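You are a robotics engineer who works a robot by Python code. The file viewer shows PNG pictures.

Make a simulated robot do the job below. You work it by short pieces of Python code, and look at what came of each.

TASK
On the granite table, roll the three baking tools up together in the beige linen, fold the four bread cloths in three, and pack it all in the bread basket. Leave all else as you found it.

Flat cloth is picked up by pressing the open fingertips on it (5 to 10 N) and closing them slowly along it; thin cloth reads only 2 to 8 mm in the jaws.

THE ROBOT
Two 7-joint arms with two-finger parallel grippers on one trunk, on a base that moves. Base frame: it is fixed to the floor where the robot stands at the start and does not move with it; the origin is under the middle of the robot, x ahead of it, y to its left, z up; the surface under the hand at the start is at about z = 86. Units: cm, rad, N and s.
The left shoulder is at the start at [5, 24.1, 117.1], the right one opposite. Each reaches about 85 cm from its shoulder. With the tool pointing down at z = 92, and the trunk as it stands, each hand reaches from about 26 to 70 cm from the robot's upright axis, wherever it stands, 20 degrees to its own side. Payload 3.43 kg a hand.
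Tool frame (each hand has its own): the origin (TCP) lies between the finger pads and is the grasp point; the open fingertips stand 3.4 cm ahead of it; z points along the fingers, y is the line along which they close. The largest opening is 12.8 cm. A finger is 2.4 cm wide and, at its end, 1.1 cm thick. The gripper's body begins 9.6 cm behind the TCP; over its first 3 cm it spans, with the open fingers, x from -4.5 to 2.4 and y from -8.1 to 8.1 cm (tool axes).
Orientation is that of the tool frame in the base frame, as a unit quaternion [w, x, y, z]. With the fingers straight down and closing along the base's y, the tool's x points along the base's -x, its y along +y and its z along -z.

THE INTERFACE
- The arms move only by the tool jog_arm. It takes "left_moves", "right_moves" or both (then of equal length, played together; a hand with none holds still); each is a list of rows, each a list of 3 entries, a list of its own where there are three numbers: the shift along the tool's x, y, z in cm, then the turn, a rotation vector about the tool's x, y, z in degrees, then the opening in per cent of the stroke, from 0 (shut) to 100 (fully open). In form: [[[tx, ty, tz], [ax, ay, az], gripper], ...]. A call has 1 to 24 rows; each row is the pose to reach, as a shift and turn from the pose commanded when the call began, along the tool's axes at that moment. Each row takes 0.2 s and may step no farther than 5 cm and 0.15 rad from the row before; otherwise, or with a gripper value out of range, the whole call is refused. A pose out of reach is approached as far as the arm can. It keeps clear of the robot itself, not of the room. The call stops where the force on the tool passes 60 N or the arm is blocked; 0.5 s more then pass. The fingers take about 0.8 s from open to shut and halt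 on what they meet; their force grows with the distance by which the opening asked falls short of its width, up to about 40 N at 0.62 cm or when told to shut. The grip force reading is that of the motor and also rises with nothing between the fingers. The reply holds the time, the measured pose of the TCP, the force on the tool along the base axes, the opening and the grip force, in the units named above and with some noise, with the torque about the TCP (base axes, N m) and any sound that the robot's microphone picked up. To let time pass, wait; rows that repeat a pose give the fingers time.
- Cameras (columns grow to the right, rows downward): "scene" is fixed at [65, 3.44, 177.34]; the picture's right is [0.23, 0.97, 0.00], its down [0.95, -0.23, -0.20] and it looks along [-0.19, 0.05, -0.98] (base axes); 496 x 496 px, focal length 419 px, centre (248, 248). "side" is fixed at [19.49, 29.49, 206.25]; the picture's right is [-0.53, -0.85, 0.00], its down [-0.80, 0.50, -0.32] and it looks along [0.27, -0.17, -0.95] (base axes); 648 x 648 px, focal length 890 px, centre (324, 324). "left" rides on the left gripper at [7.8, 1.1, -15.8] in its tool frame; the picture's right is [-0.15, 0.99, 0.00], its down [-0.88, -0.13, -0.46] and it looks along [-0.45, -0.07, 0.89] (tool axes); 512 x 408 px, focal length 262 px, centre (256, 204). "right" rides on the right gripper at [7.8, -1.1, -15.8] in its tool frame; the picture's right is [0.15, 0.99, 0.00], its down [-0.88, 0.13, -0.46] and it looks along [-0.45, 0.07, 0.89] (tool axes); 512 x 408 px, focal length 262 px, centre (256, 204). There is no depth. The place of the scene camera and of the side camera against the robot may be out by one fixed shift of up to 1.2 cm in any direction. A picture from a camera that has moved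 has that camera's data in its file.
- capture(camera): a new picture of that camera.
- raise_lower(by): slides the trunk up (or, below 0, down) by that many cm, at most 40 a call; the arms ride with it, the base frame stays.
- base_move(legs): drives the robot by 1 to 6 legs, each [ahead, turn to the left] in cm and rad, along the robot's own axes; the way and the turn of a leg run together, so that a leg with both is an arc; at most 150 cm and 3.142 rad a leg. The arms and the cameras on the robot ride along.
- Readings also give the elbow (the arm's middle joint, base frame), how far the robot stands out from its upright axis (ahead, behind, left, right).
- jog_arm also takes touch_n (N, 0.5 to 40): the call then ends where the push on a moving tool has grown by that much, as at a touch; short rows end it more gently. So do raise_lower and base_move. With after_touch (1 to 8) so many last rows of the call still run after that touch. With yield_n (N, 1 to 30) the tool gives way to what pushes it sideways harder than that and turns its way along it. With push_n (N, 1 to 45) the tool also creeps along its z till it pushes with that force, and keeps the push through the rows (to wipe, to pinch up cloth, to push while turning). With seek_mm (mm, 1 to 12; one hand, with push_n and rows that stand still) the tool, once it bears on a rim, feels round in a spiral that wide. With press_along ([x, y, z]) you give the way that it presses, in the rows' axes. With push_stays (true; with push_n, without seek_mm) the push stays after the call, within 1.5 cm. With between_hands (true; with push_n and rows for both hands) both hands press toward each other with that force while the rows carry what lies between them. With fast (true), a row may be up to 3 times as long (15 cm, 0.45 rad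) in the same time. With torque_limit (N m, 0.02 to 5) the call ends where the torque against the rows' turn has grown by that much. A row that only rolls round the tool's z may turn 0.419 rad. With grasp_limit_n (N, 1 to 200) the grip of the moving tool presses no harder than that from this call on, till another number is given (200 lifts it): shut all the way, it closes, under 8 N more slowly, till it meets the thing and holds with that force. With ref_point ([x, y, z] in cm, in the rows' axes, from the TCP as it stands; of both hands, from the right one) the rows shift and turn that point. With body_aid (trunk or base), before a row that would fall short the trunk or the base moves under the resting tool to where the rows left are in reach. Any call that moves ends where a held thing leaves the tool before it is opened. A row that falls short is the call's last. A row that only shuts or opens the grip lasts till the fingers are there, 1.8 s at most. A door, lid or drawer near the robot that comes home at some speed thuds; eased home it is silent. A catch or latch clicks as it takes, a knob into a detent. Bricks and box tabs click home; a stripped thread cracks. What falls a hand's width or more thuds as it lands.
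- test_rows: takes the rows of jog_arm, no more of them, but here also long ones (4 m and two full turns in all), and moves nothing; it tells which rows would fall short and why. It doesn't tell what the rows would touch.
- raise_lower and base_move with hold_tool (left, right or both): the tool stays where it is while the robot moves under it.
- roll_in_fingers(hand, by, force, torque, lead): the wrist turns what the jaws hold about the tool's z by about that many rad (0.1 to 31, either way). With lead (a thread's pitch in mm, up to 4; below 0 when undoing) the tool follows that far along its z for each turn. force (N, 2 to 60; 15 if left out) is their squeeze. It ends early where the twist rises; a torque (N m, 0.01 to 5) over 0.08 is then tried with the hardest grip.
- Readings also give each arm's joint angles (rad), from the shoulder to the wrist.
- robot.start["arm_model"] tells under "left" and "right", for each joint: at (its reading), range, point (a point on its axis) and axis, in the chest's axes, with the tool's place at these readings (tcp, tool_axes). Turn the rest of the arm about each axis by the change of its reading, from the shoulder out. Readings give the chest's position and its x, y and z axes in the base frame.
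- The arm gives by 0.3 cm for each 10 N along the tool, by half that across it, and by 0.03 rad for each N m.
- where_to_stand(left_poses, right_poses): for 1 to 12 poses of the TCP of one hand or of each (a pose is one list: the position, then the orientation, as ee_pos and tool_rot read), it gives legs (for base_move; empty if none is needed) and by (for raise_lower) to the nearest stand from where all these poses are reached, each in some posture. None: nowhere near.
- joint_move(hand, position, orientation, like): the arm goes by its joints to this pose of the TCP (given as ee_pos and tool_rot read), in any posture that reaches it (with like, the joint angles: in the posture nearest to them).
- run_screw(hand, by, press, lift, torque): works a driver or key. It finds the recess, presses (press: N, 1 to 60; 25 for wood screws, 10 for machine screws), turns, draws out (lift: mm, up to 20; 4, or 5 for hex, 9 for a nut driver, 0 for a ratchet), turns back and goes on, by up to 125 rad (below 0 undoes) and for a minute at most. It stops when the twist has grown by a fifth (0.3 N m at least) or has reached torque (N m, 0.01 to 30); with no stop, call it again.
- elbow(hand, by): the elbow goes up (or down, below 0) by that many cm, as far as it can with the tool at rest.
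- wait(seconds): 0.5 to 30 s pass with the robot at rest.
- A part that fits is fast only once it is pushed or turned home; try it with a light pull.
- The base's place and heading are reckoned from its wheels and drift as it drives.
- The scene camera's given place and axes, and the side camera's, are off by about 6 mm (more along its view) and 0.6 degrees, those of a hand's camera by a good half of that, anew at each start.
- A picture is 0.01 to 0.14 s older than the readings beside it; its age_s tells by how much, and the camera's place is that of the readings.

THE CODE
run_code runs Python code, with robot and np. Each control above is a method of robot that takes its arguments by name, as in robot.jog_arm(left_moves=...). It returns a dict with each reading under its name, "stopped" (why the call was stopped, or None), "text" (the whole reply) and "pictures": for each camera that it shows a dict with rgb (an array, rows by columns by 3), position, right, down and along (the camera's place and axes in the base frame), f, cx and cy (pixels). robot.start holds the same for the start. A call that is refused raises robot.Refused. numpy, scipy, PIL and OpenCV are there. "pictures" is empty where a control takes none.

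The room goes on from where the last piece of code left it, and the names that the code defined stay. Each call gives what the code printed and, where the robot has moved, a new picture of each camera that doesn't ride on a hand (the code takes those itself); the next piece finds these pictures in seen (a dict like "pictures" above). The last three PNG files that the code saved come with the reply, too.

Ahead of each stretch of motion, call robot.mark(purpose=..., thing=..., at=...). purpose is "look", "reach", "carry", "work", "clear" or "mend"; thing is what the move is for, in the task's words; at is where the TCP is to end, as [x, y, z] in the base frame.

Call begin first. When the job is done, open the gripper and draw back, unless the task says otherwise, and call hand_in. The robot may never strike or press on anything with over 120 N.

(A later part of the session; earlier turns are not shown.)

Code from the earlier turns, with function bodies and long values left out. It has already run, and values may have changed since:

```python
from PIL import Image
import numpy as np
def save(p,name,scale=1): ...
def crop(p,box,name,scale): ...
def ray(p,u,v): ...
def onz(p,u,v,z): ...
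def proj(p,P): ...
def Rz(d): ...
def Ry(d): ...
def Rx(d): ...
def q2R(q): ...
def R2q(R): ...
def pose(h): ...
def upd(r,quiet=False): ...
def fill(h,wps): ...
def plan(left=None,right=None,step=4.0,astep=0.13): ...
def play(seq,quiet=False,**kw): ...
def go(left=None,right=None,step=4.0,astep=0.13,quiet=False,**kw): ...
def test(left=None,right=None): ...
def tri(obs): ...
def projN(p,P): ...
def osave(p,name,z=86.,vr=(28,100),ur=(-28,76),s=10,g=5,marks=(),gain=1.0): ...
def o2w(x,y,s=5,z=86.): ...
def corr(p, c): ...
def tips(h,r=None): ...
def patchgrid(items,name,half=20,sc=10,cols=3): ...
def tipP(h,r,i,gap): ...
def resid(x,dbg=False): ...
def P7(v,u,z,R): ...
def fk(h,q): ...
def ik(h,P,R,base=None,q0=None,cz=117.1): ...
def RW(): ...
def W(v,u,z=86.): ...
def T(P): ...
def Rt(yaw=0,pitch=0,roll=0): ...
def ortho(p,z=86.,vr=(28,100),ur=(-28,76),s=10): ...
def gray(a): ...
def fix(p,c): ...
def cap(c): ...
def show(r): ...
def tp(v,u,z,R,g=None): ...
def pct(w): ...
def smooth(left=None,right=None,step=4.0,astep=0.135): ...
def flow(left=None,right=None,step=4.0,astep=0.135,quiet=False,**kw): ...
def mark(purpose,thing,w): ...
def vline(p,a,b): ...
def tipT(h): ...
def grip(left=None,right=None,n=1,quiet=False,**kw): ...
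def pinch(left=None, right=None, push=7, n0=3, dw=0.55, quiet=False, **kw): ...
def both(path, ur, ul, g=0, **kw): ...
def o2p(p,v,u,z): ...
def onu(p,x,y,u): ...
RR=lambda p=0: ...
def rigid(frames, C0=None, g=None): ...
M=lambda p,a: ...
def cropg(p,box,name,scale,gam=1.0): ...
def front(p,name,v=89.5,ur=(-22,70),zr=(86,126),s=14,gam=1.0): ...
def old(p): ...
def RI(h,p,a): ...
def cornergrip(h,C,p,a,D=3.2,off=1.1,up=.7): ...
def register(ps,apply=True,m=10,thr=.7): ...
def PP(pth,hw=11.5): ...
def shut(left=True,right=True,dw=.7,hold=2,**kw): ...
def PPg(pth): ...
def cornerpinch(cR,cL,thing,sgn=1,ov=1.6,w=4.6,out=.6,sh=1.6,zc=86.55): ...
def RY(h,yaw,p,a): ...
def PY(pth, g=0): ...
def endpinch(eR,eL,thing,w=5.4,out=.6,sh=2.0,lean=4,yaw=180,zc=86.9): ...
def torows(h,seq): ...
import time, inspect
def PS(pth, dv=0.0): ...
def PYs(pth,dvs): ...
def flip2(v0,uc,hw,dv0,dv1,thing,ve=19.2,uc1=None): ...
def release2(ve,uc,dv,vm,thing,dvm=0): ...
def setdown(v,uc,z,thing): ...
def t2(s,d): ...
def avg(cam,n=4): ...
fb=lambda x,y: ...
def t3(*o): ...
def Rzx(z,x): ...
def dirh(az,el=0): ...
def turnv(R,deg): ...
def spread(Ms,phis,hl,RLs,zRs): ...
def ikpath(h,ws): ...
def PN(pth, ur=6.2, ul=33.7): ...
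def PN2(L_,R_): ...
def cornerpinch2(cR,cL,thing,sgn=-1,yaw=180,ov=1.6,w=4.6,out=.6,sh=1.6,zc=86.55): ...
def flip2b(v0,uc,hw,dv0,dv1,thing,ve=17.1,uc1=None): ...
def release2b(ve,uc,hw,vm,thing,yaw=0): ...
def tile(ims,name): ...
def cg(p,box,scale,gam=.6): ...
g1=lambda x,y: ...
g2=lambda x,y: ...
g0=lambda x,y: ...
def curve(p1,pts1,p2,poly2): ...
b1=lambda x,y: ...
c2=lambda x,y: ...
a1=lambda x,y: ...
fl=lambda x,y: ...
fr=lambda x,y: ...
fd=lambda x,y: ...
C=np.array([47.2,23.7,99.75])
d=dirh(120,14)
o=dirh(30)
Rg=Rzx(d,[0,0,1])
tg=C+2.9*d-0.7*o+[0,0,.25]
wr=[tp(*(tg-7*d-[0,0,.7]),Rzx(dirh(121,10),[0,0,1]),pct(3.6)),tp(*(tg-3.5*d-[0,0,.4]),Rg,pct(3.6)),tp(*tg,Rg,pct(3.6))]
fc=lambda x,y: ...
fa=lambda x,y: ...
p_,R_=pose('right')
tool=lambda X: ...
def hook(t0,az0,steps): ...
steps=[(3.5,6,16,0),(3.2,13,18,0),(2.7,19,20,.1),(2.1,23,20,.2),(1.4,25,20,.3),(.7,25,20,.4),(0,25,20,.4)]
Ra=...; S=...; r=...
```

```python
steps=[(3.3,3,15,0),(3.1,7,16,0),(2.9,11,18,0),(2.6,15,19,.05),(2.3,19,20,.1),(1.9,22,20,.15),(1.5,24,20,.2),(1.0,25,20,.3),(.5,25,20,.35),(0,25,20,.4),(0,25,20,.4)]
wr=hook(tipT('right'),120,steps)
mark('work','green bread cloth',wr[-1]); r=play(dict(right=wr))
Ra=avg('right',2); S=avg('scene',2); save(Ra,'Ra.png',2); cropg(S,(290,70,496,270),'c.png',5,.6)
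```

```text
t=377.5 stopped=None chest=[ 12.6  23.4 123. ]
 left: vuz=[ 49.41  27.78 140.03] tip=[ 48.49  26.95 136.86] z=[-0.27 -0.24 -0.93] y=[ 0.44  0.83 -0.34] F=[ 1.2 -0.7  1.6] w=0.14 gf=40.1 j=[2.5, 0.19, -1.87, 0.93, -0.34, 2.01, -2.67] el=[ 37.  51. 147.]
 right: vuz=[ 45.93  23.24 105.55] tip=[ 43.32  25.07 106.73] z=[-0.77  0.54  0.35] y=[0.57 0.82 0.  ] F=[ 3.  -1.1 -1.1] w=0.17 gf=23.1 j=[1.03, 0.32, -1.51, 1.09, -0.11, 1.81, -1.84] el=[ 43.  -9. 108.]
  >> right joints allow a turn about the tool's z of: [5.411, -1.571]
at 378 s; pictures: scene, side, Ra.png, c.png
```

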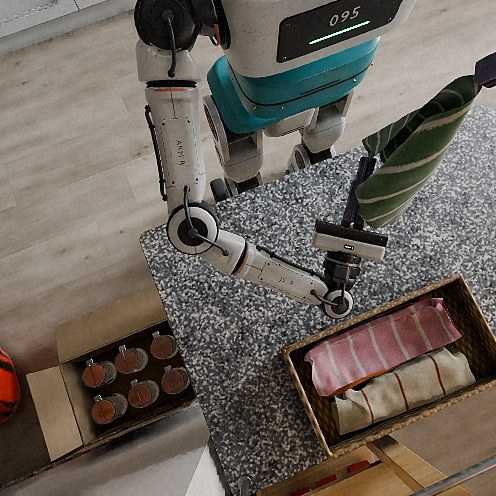

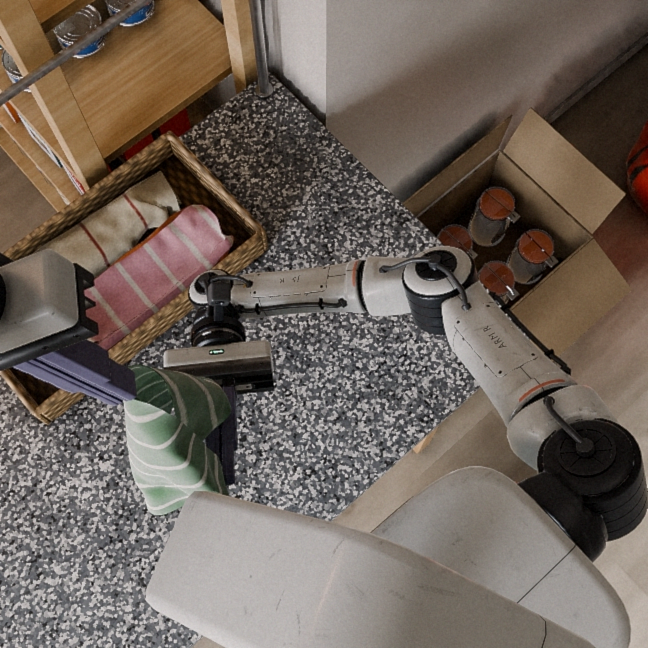

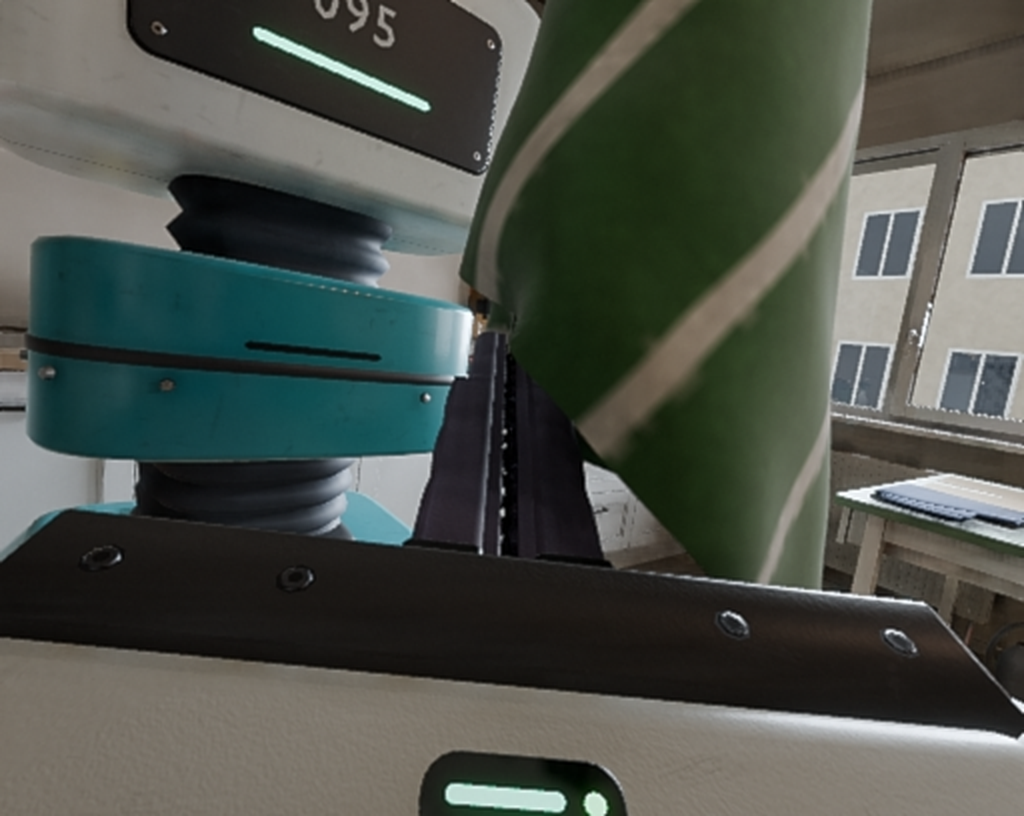

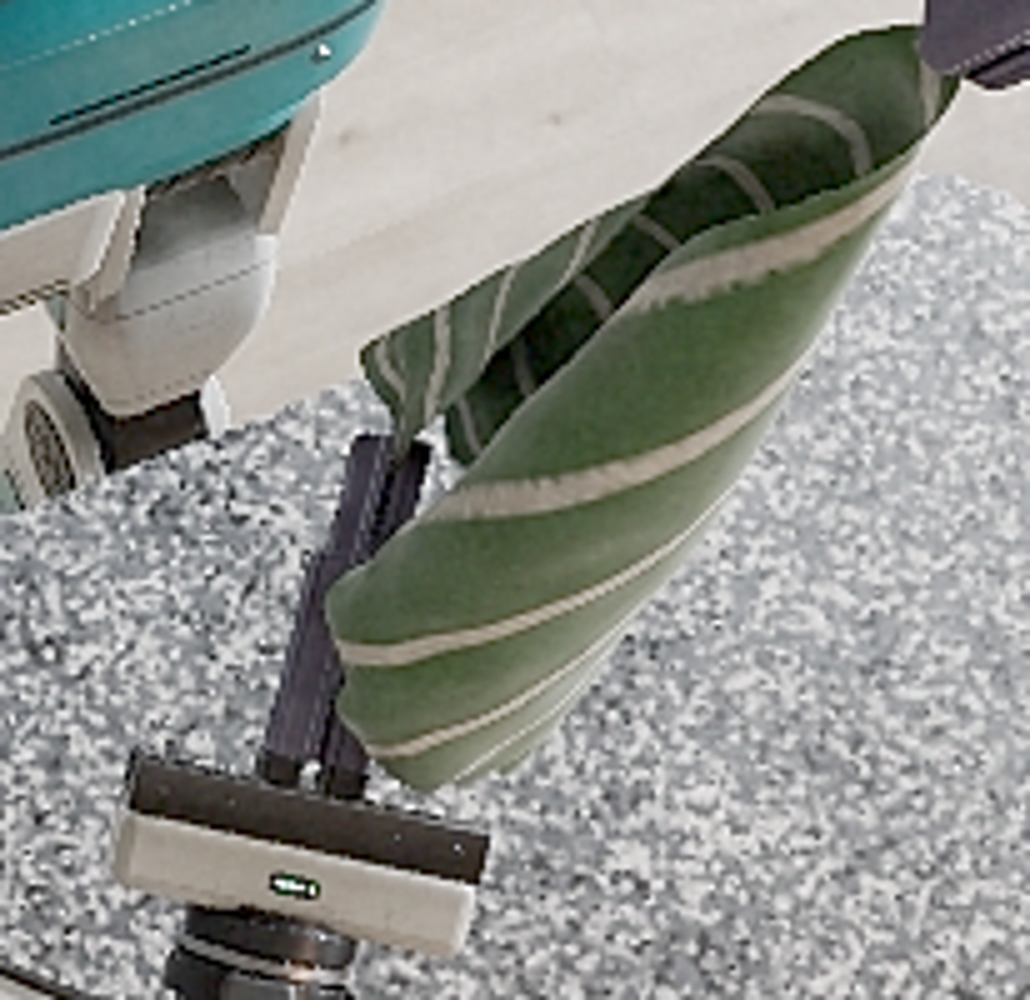

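```python
Ls=[(50,30,135),(54,32.5,130.5),(58,33.3,123.5),(60,33.5,117.5)]; Rs_=[(45,19,108.4),(51,11.5,110.3),(57.5,5.4,115),(61,4.1,118.5)]
RLs=[RY('left',-18,-8,20),RY('left',-5,0,24),RY('left',0,5,28),RI('left',8,30)]
zR=[dirh(112,0),(.1,.72,-.62),(.2,.3,-.93)]
wl=[tp(*a,R_,0) for a,R_ in zip(Ls,RLs)]
wr=[tp(*b,Rzx(z_,np.array(a)-np.array(b)),0) for a,b,z_ in zip(Ls,Rs_,zR)]+[tp(*Rs_[3],RY('right',90,10,5),0)]
seq=smooth(wl,wr,2.2,.12); print(max(np.linalg.norm((l[0]+3.4*l[1][:,2])-(r_[0]+3.4*r_[1][:,2])) for l,r_ in zip(seq['left'],seq['right'])))
r=test(left=wl,right=wr)
if 'every row' in r['text']:
    mark('work','green bread cloth',wr[-1]); r=play(seq); time.sleep(2)
    La=cap('left'); Ra=cap('right'); S=cap('scene')
    save(La,'La.png',2); save(Ra,'Ra.png',2); crop(S,(246,150,496,350),'S.png',4)
```

```text
30.29490469407615
every row is in reach
t=383.1 stopped=None chest=[ 12.6  23.4 122.9]
 left: vuz=[ 59.59  35.08 120.36] tip=[ 59.98  33.39 117.44] z=[ 0.12 -0.5  -0.86] y=[ 0.07  0.87 -0.49] F=[3.9 1.5 2.9] w=0.14 gf=39.5 j=[2.41, 0.74, -2.14, 1.71, -0.68, 1.1, -2.46] el=[ 35.  67. 140.]
 right: vuz=[ 60.33   3.83 121.84] tip=[ 60.9    4.12 118.5 ] z=[ 0.17  0.08 -0.98] y=[ 0.99 -0.    0.17] F=[ 0.3 -1.5 -2.1] w=0.17 gf=22.7 j=[2.09, 0.74, -1.58, 1.63, -1.24, 1.72, -0.64] el=[ 39. -20. 135.]
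  >> left joints allow a turn about the tool's z of: [0.698, -5.76] | right joints allow a turn about the tool's z of: [4.014, -2.269]
at 385 s; pictures: scene, side, La.png, Ra.png, S.png
```

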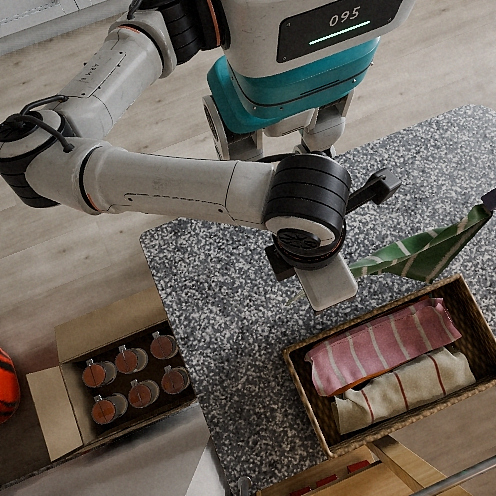

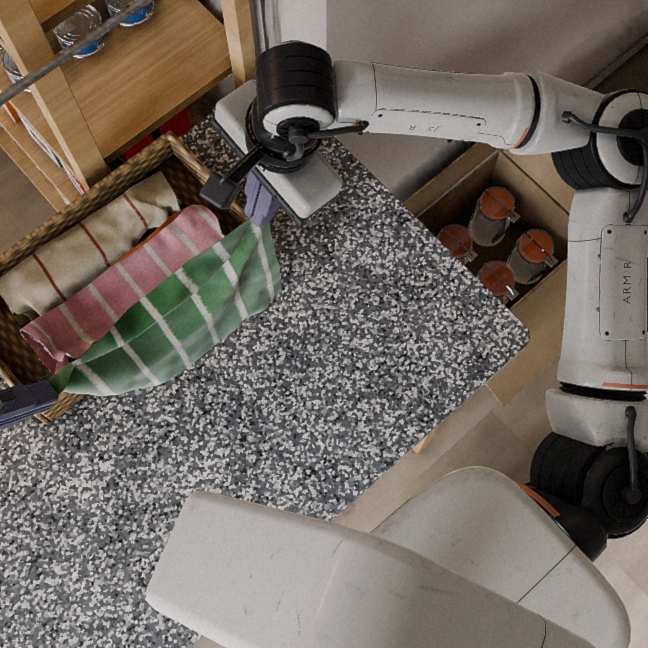

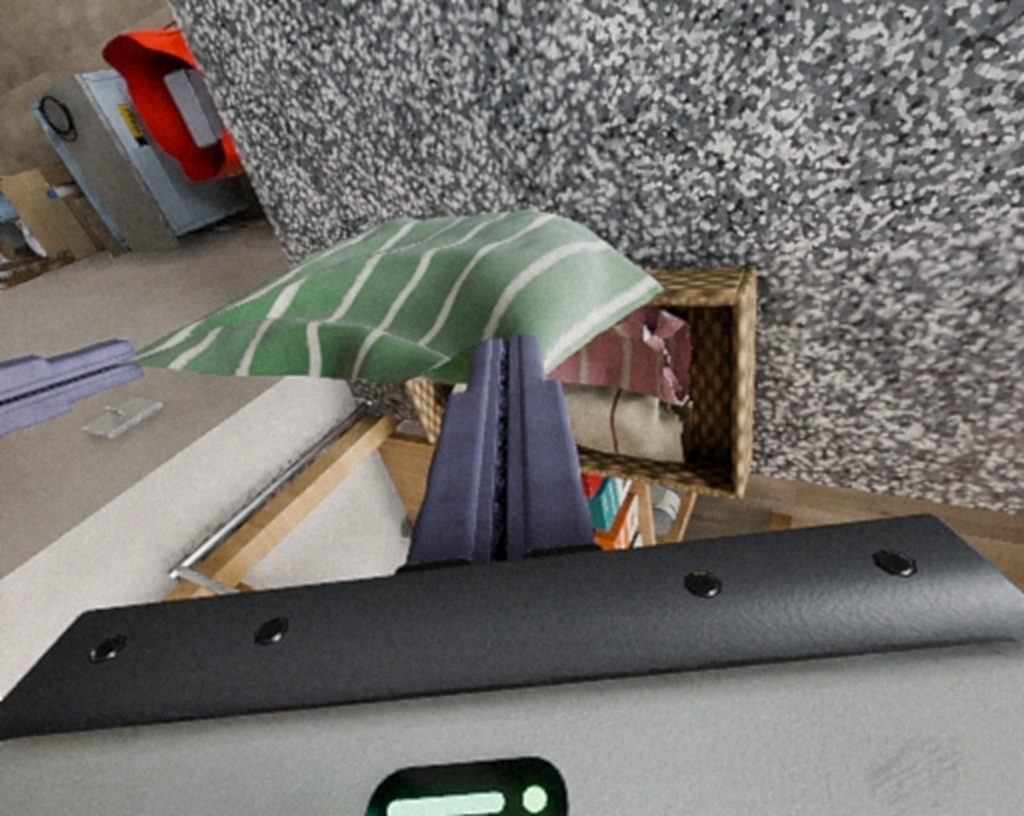

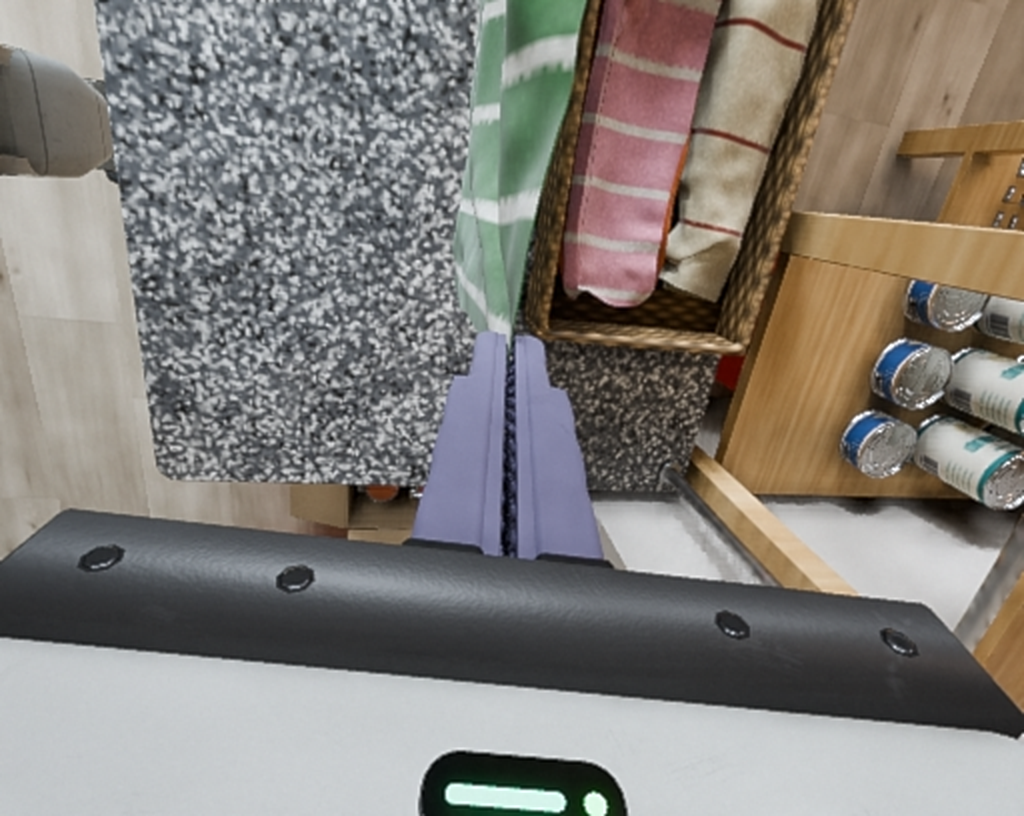

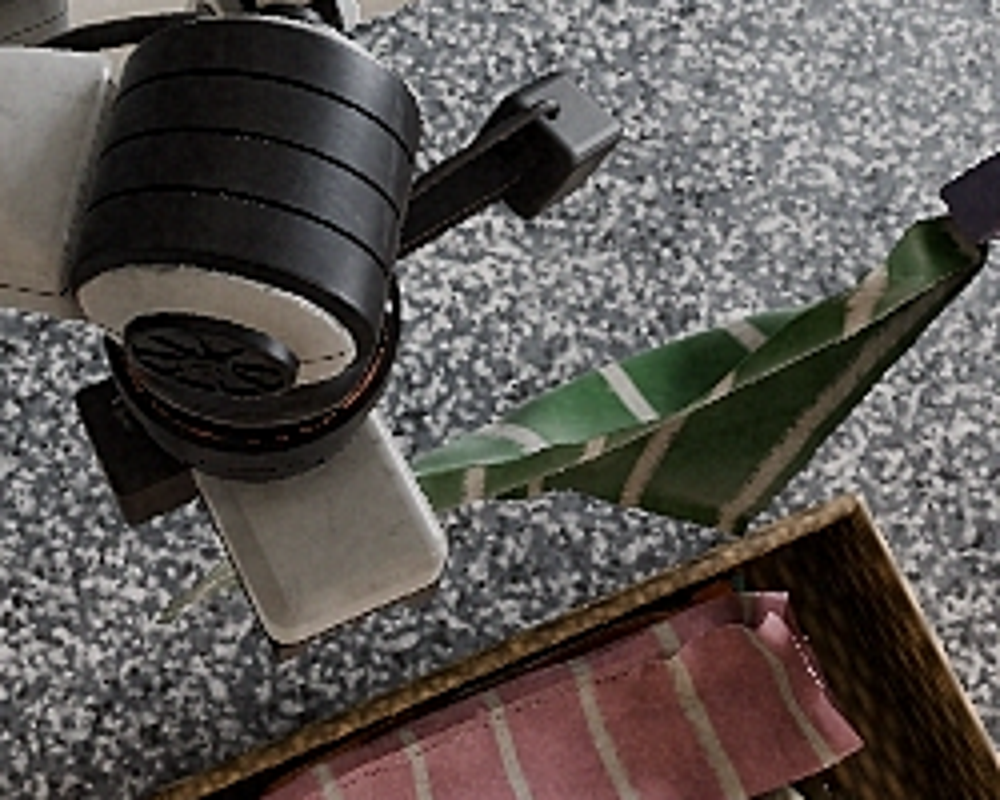

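```python
D=cap('side'); fc=lambda x,y:(S,246+x/4,150+y/4); fr=lambda x,y:(Ra,x/2,y/2); fl=lambda x,y:(La,x/2,y/2)
print('BL',t3(fl(663,290),fc(742,533)))
print('BR',t3(fr(459,292),fc(160,622)))
print('bulge',t3(fl(545,212),(D,150,388)))
cg(D,(30,190,310,420),3.6,.8).save('a.png'); cg(Ra,(205,90,285,180),8,.8).save('b.png')
```

```text
BL (array([68.6, 31.7, 91.4]), [[0.0, 0.1], [-0.1, -0.0]])
BR (array([61.4,  2. , 93.5]), [[0.4, -0.1], [-0.3, -0.2]])
bulge (array([60.5, 24.4, 95.7]), [[-0.1, 1.9], [1.2, 1.8]])
at 385 s; pictures: a.png, b.png
```

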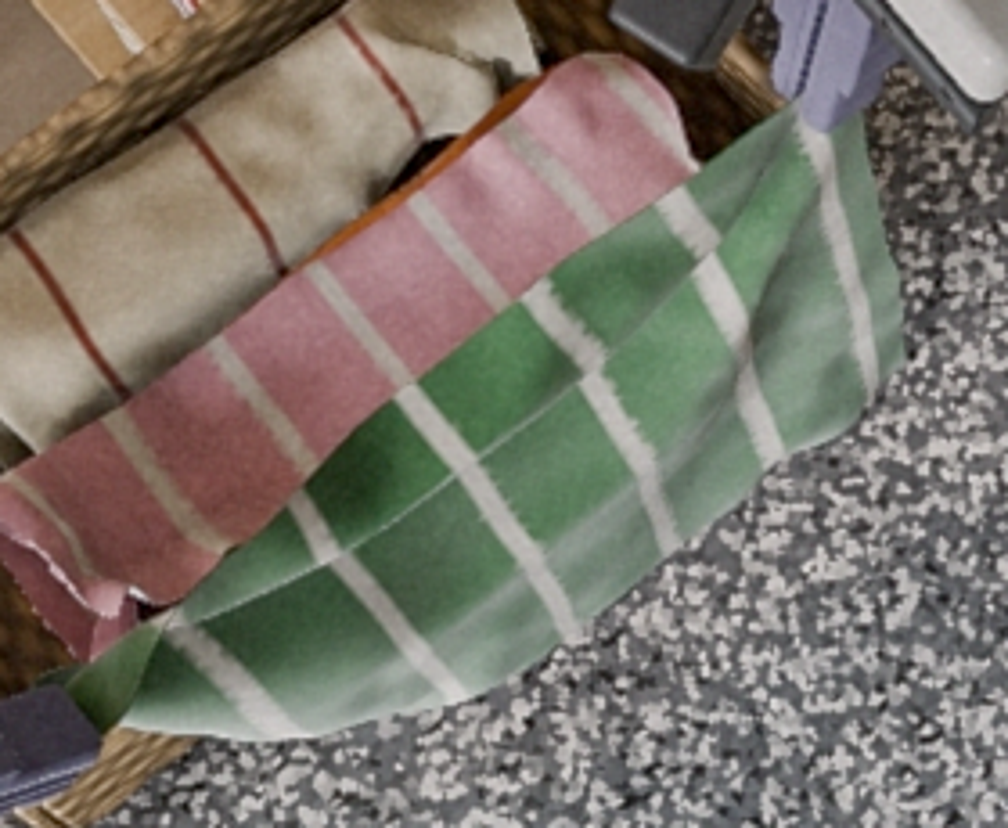

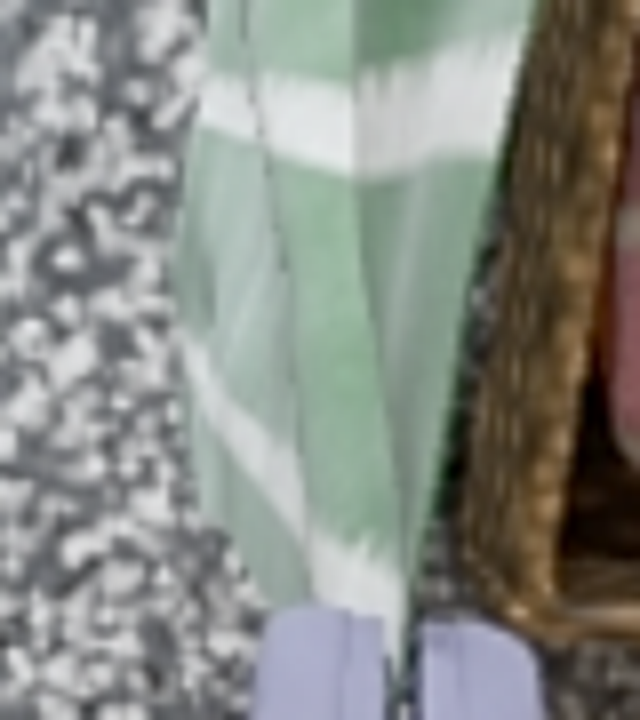

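```python
print(tipT('left'),tipT('right'))
save(cap('side'),'a.png',1.4); save(cap('scene'),'b.png',1.8)
```

```text
[ 59.97997431  33.3852886  117.44041769] [ 60.8957934    4.11714242 118.49994403]
at 385 s; pictures: a.png, b.png
```

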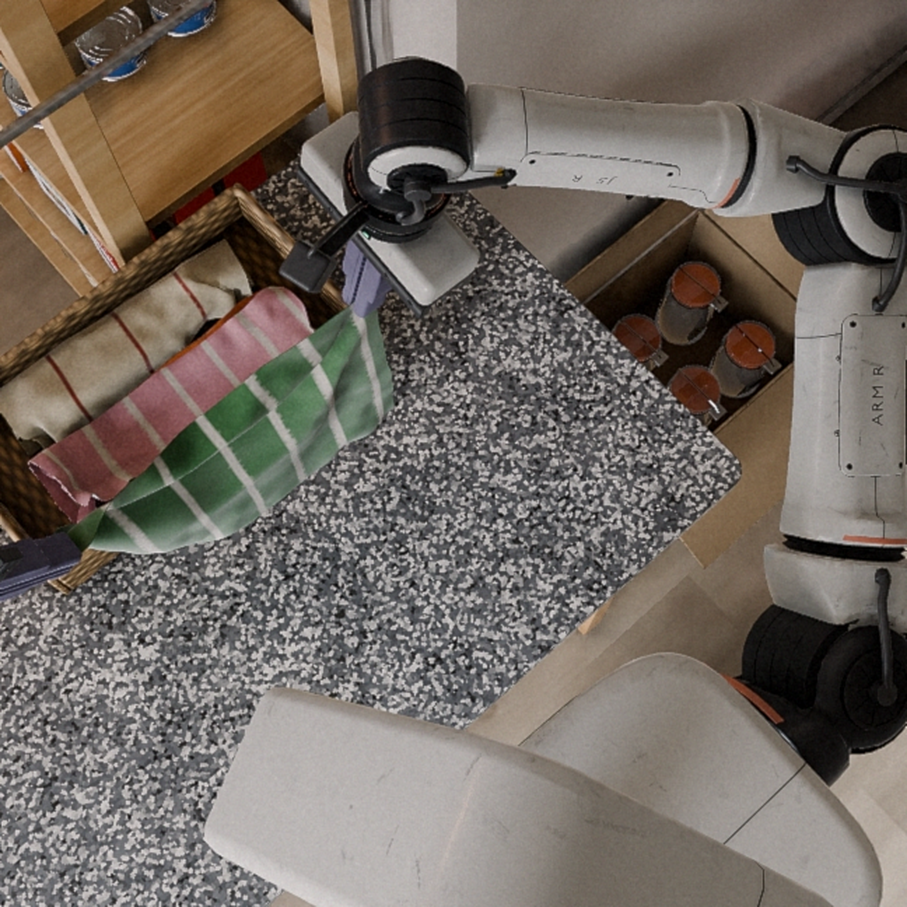

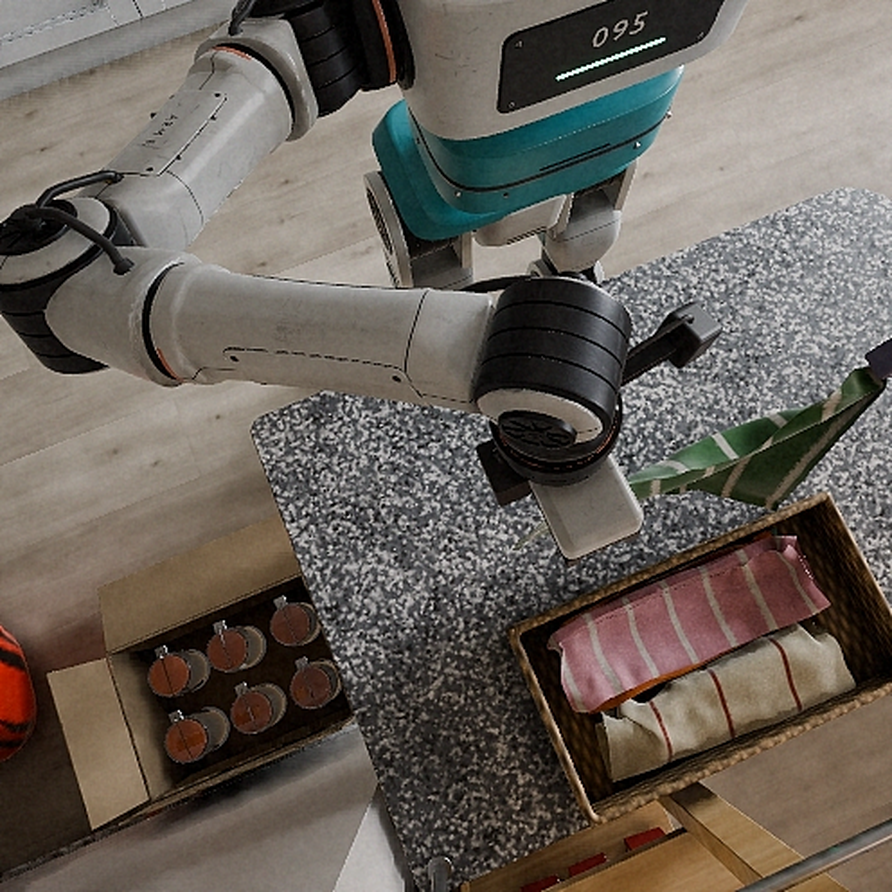

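```python
pl,pr,ps,pc=avg('left'),avg('right'),avg('side'),avg('scene')
save(pl,'a.png',1.8); save(pr,'b.png',1.8)
im=Image.fromarray(ps['rgb'][190:420,20:310]).resize((290*4,230*4),Image.LANCZOS); im.save('c.png')
print(T(np.array(ps['position'])),T(np.array(pc['position'])),T(np.array(pl['position'])),T(np.array(pr['position'])))
```

```text
[ 24.32750007  26.58330349 206.61264219] [ 64.62312667  -6.72928425 177.33070756] [ 50.13562609  44.02690442 132.29095047] [ 56.63187201  10.13073135 137.71821152]
at 385 s; pictures: a.png, b.png, c.png
```

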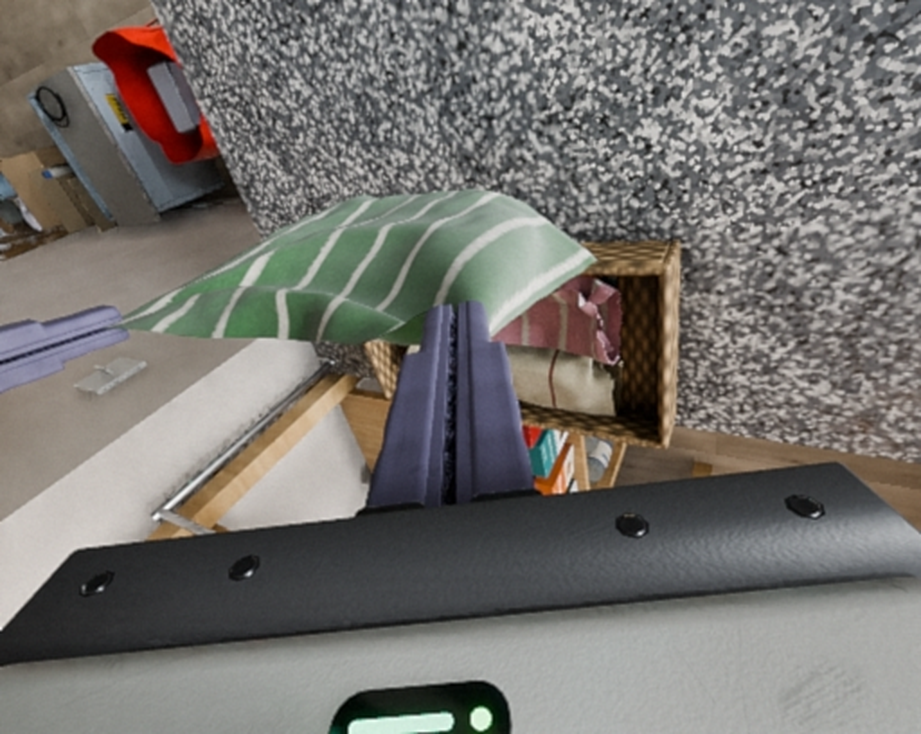

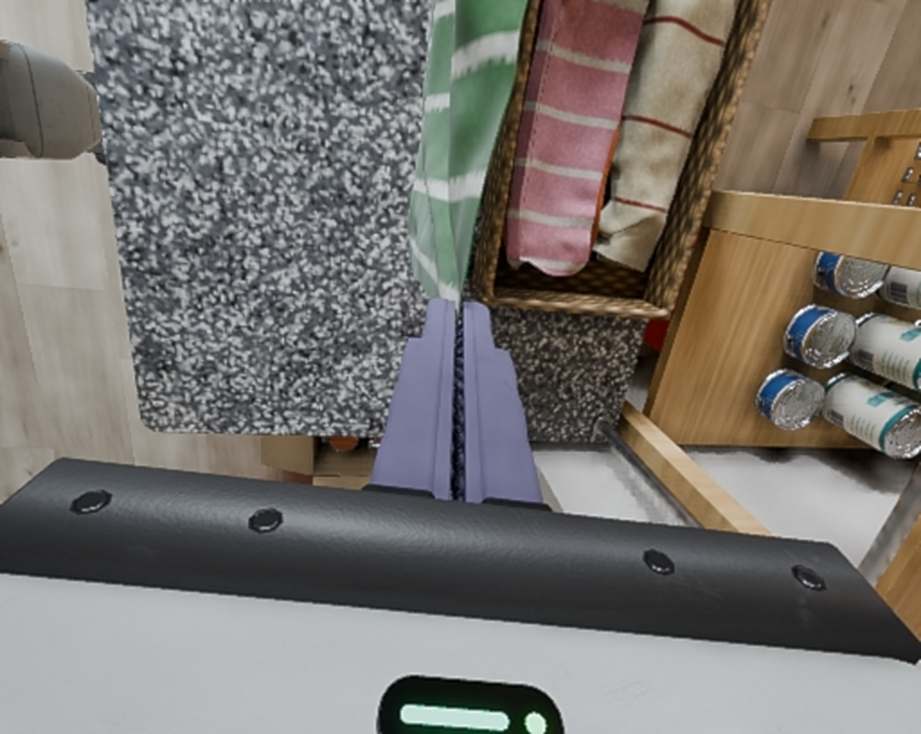

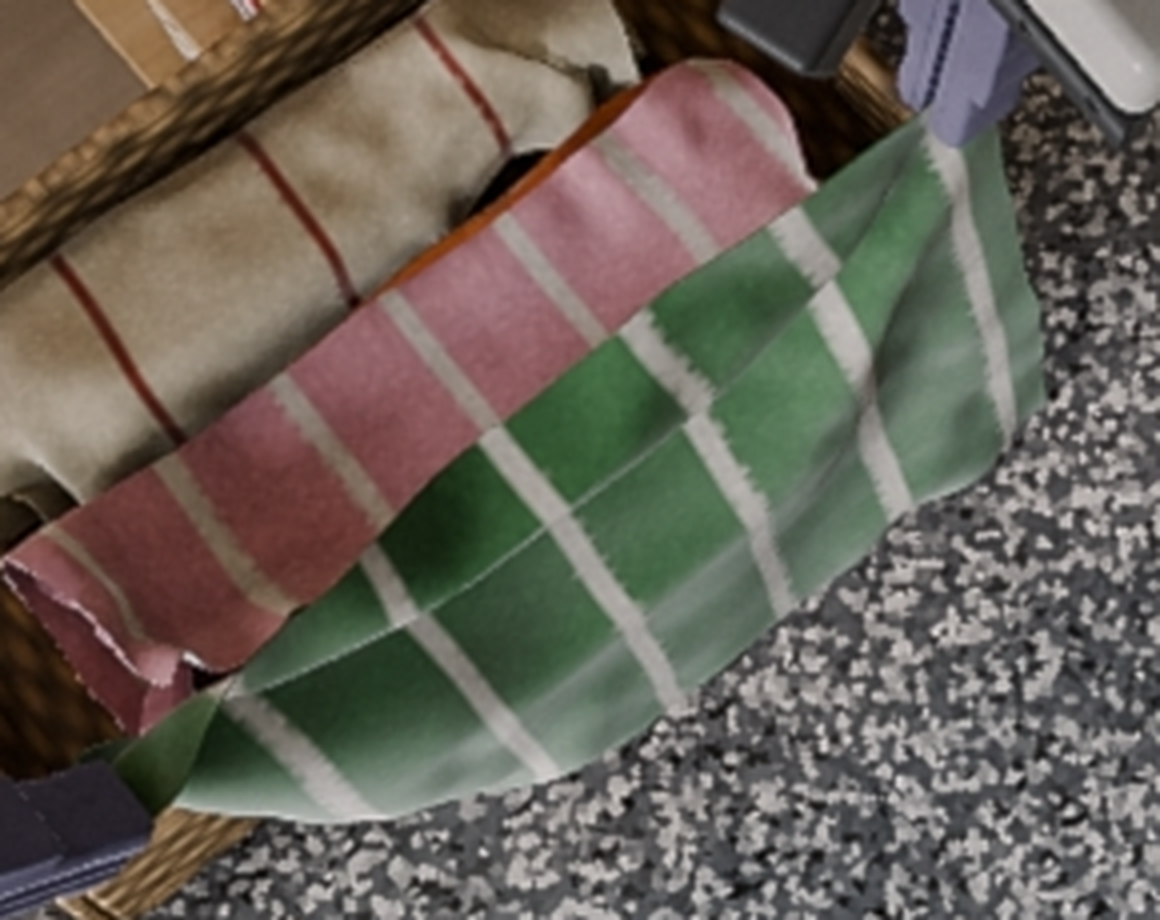

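```python
im=Image.fromarray(pl['rgb'][90:200,50:350]).resize((1200,440),Image.LANCZOS); im.save('a.png')
S=lambda x,y:(ps,20+x/4,190+y/4)
L=lambda x,y:(pl,x/1.8,y/1.8)
for a,b in [((782,615),(447,192)),((678,712),(447,192)),((678,712),(492,195)),((545,778),(492,195)),((545,778),(545,218)),((360,815),(545,218)),((900,512),(370,198)),((782,615),(412,194))]:
    try: print(a,b,t3(S(*a),L(*b)))
    except Exception as e: print(e); break
```

```text
(782, 615) (447, 192) (array([63.1, 13.2, 85. ]), [[0.9, 1.4], [-0.0, 1.2]])
(678, 712) (447, 192) (array([60.4, 18.7, 93.4]), [[-0.6, -0.9], [-0.0, -0.9]])
(678, 712) (492, 195) (array([63.8, 18. , 83.3]), [[-1.2, -1.7], [0.0, -1.5]])
(545, 778) (492, 195) (array([61.2, 23.5, 93.7]), [[0.3, 0.5], [-0.0, 0.5]])
(545, 778) (545, 218) (array([66.6, 23.1, 81.2]), [[-5.3, -5.9], [-0.3, -5.9]])
(360, 815) (545, 218) (array([63.3, 28.7, 95.2]), [[1.8, 2.2], [-0.0, 2.5]])
(900, 512) (370, 198) (array([60.7,  8.8, 93. ]), [[0.9, 1.3], [0.1, 1.2]])
(782, 615) (412, 194) (array([60.8, 14. , 92.6]), [[0.5, 0.7], [0.0, 0.7]])
at 385 s; pictures: a.png
```

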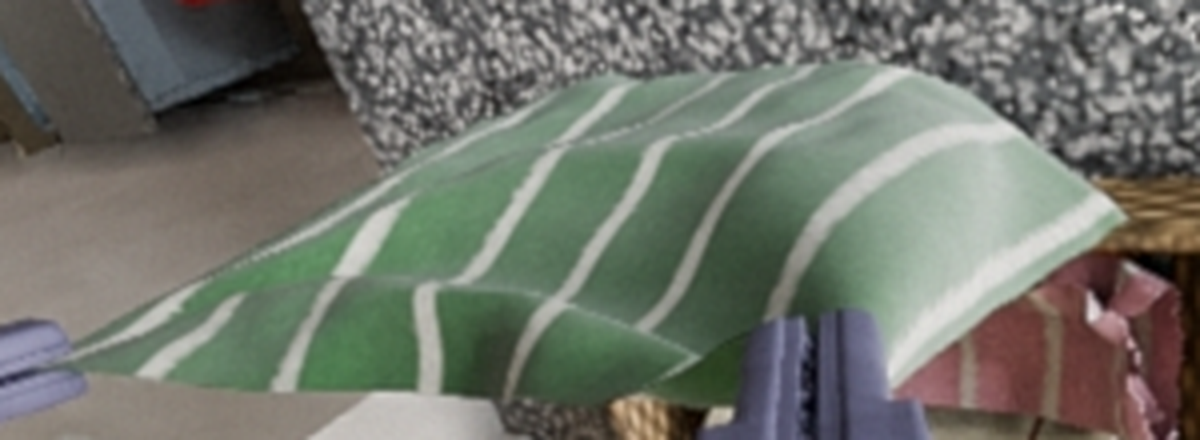

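```python
Lp=[tp(59.3,33.5,116.3,RY('left',22,4,31),0),tp(59.5,33.7,113.8,RY('left',50,0,33),0)]
Rp=[tp(61.0,4.0,116.6,RY('right',90,10,5),0),tp(61.2,3.9,114.0,RY('right',90,10,5),0)]
r=test(left=Lp,right=Rp); print(r['text'])
L2=Lp+[tp(58.6,33.7,110.6,RY('left',50,0,33),0),tp(54.5,33.7,106,RY('left',50,0,35),0),tp(48.5,33.7,100.8,RY('left',50,0,39),0),tp(44.5,33.7,96,RY('left',52,0,43),0),tp(42.2,33.7,93.8,RY('left',90,0,45),0),tp(45.5,33.7,92.8,RY('left',132,0,45),0),tp(49.6,33.7,90.4,RY('left',166,0,45),0),tp(51.6,33.7,88,RY('left',180,0,45),0)]
R2=Rp+[tp(60,3.9,111,RY('right',90,10,5),0),tp(55.7,3.9,106.8,RY('right',90,8,5),0),tp(49.5,3.9,101.4,RY('right',90,5,5),0),tp(45,3.9,96.3,RY('right',90,3,5),0),tp(42.4,3.9,93.4,RY('right',90,-6,5),0),tp(44.3,3.9,91.3,RY('right',90,-20,5),0),tp(47.7,3.9,89,RY('right',90,-33,5),0),tp(49.6,3.9,87.7,RY('right',90,-40,5),0)]
r=test(left=L2,right=R2); print(r['text'])
```

```text
every row is in reach
every row is in reach
every row is in reach
every row is in reach
at 385 s; pictures: scene, side
```

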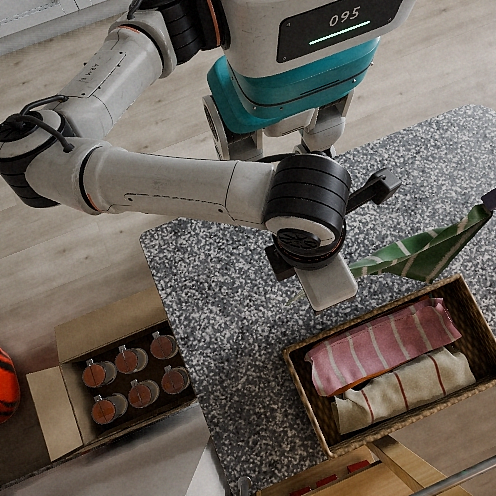

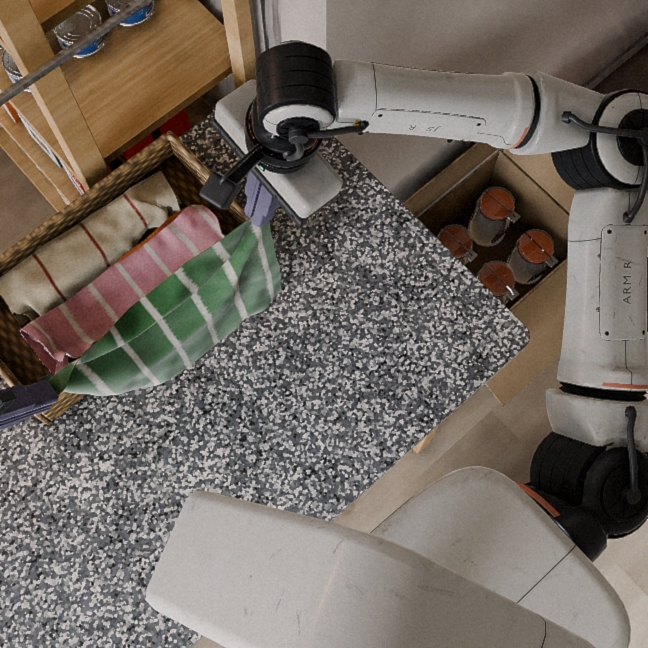

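```python
mark('carry','green bread cloth',Rp[-1])
r=flow(left=Lp,right=Rp,step=1.2,astep=.12)
pl,pr,ps,pc=avg('left'),avg('right'),avg('side'),avg('scene')
save(pl,'a.png',1.8); save(pr,'b.png',1.8)
im=Image.fromarray(ps['rgb'][190:420,20:310]).resize((290*4,230*4),Image.LANCZOS); im.save('c.png')
```

```text
t=387.0 stopped=None chest=[ 12.6  23.4 122.9]
 left: vuz=[ 59.49  35.63 116.66] tip=[ 59.5   33.77 113.81] z=[ 0.   -0.55 -0.84] y=[-0.77  0.54 -0.35] F=[2.1 0.8 1.5] w=0.14 gf=40.1 j=[2.31, 0.75, -2.17, 1.67, -0.6, 1.12, -1.66] el=[ 36.  67. 138.]
 right: vuz=[ 60.63   3.54 117.29] tip=[ 61.23   3.86 113.96] z=[ 0.18  0.09 -0.98] y=[ 0.98 -0.    0.18] F=[ 0.1 -2.5 -1.8] w=0.17 gf=23.2 j=[2.04, 0.79, -1.63, 1.72, -1.29, 1.61, -0.63] el=[ 38. -21. 133.]
  >> left joints allow a turn about the tool's z of: [1.571, -4.887] | right joints allow a turn about the tool's z of: [3.665, -2.269]
at 388 s; pictures: scene, side, a.png, b.png, c.png
```

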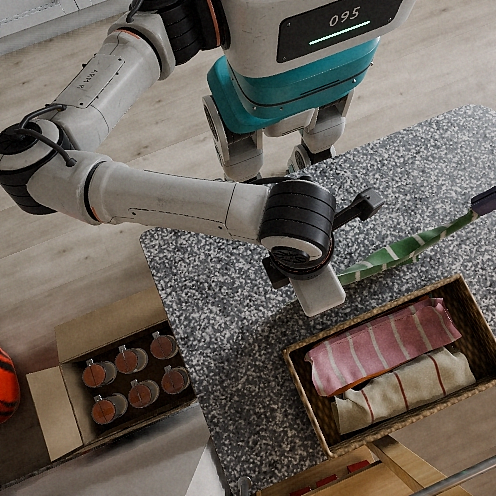

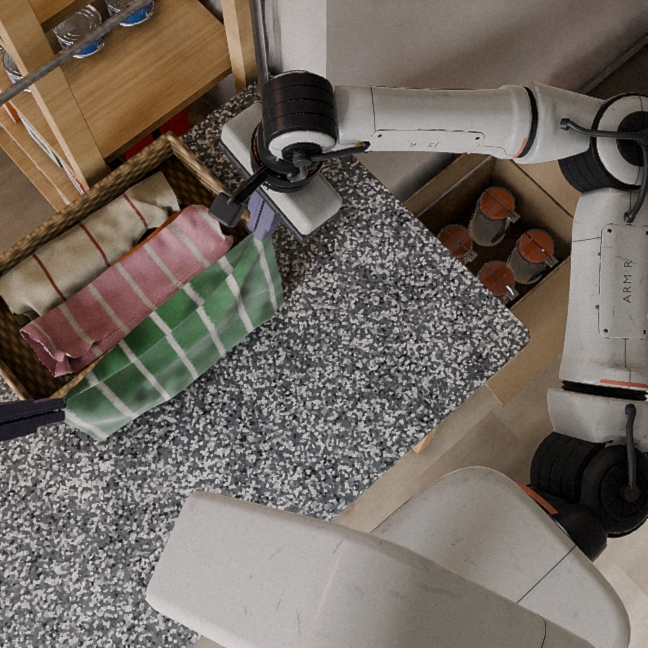

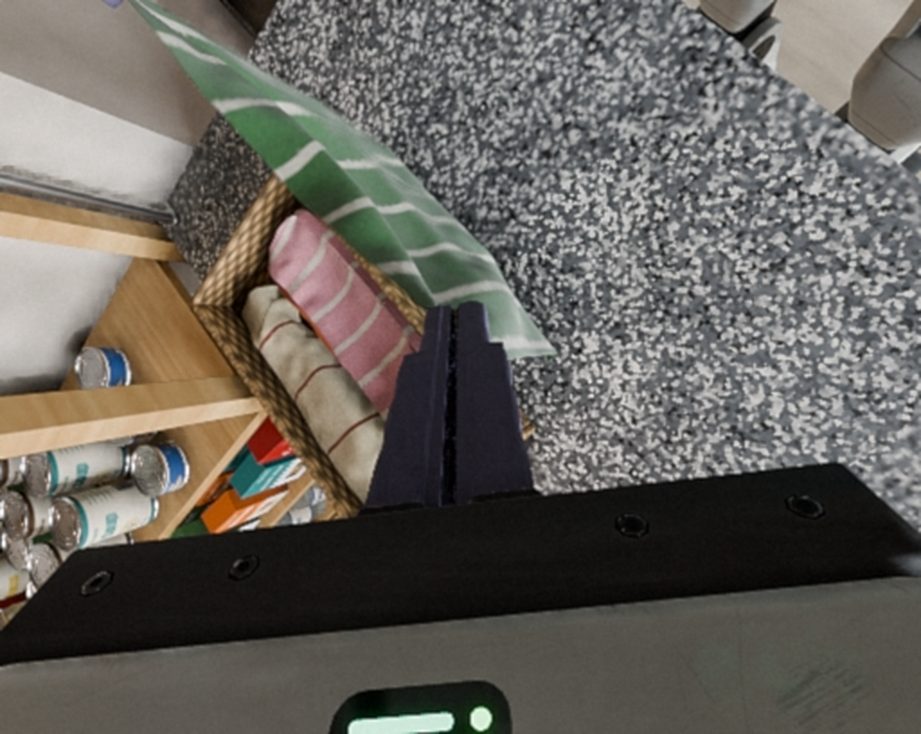

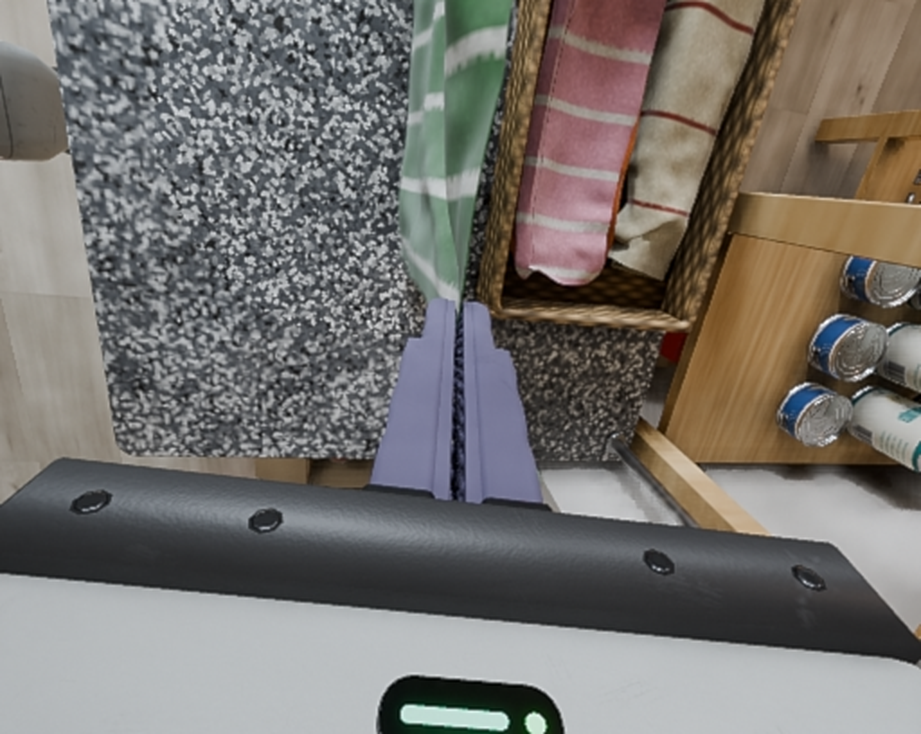

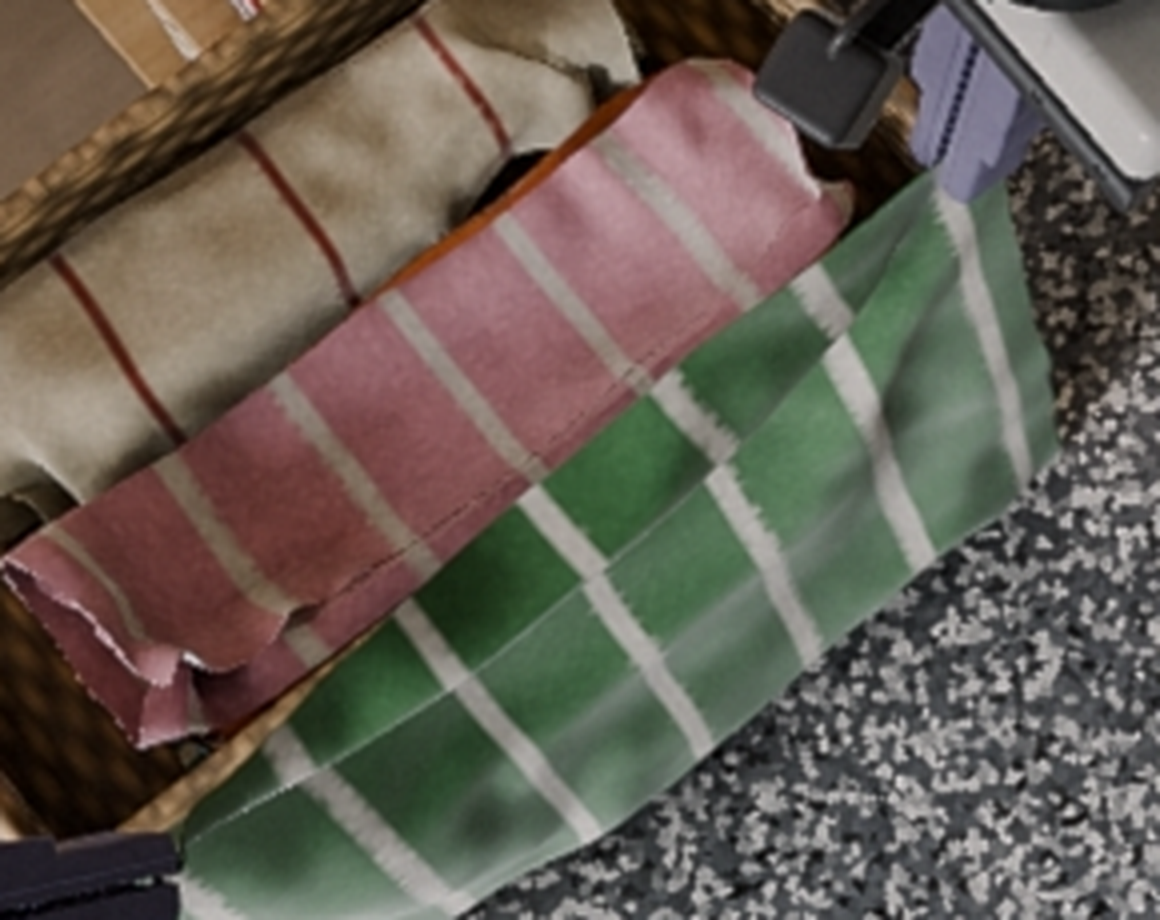

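```python
S=lambda x,y:(ps,20+x/4,190+y/4)
L=lambda x,y:(pl,x/1.8,y/1.8)
Rr_=lambda x,y:(pr,x/1.8,y/1.8)
print('LL',t3((ps,98,441),L(555,352)))
for a,b in [((665,378),(218,105)),((528,493),(278,175)),((405,607),(325,222)),((728,455),(275,103)),((600,572),(320,146)),((462,680),(365,203))]:
    print(a,b,t3(S(*a),L(*b)))
im=Image.fromarray(pl['rgb'][0:220,50:330]).resize((1120,880),Image.LANCZOS); im.save('a.png')
im=Image.fromarray(pc['rgb'][180:320,320:496]).resize((176*6,140*6),Image.LANCZOS); im.save('b.png')
```

```text
LL (array([61.8, 34. , 88.8]), [[0.0, 0.1], [-0.1, 0.0]])
(665, 378) (218, 105) (array([ 61.7,  14.4, 113.5]), [[0.5, 0.6], [-0.7, 0.6]])
(528, 493) (278, 175) (array([ 62.1,  19.3, 112.2]), [[0.1, 0.1], [-0.2, 0.1]])
(405, 607) (325, 222) (array([ 61.5,  23.9, 112.6]), [[-0.1, -0.1], [0.1, -0.1]])
(728, 455) (275, 103) (array([ 60. ,  14.1, 110.2]), [[0.1, 0.1], [-0.1, 0.1]])
(600, 572) (320, 146) (array([ 59.5,  19.1, 110.6]), [[-0.1, -0.2], [0.2, -0.2]])
(462, 680) (365, 203) (array([ 59.6,  23.9, 110.8]), [[-0.7, -1.0], [1.2, -0.8]])
at 388 s; pictures: a.png, b.png
```

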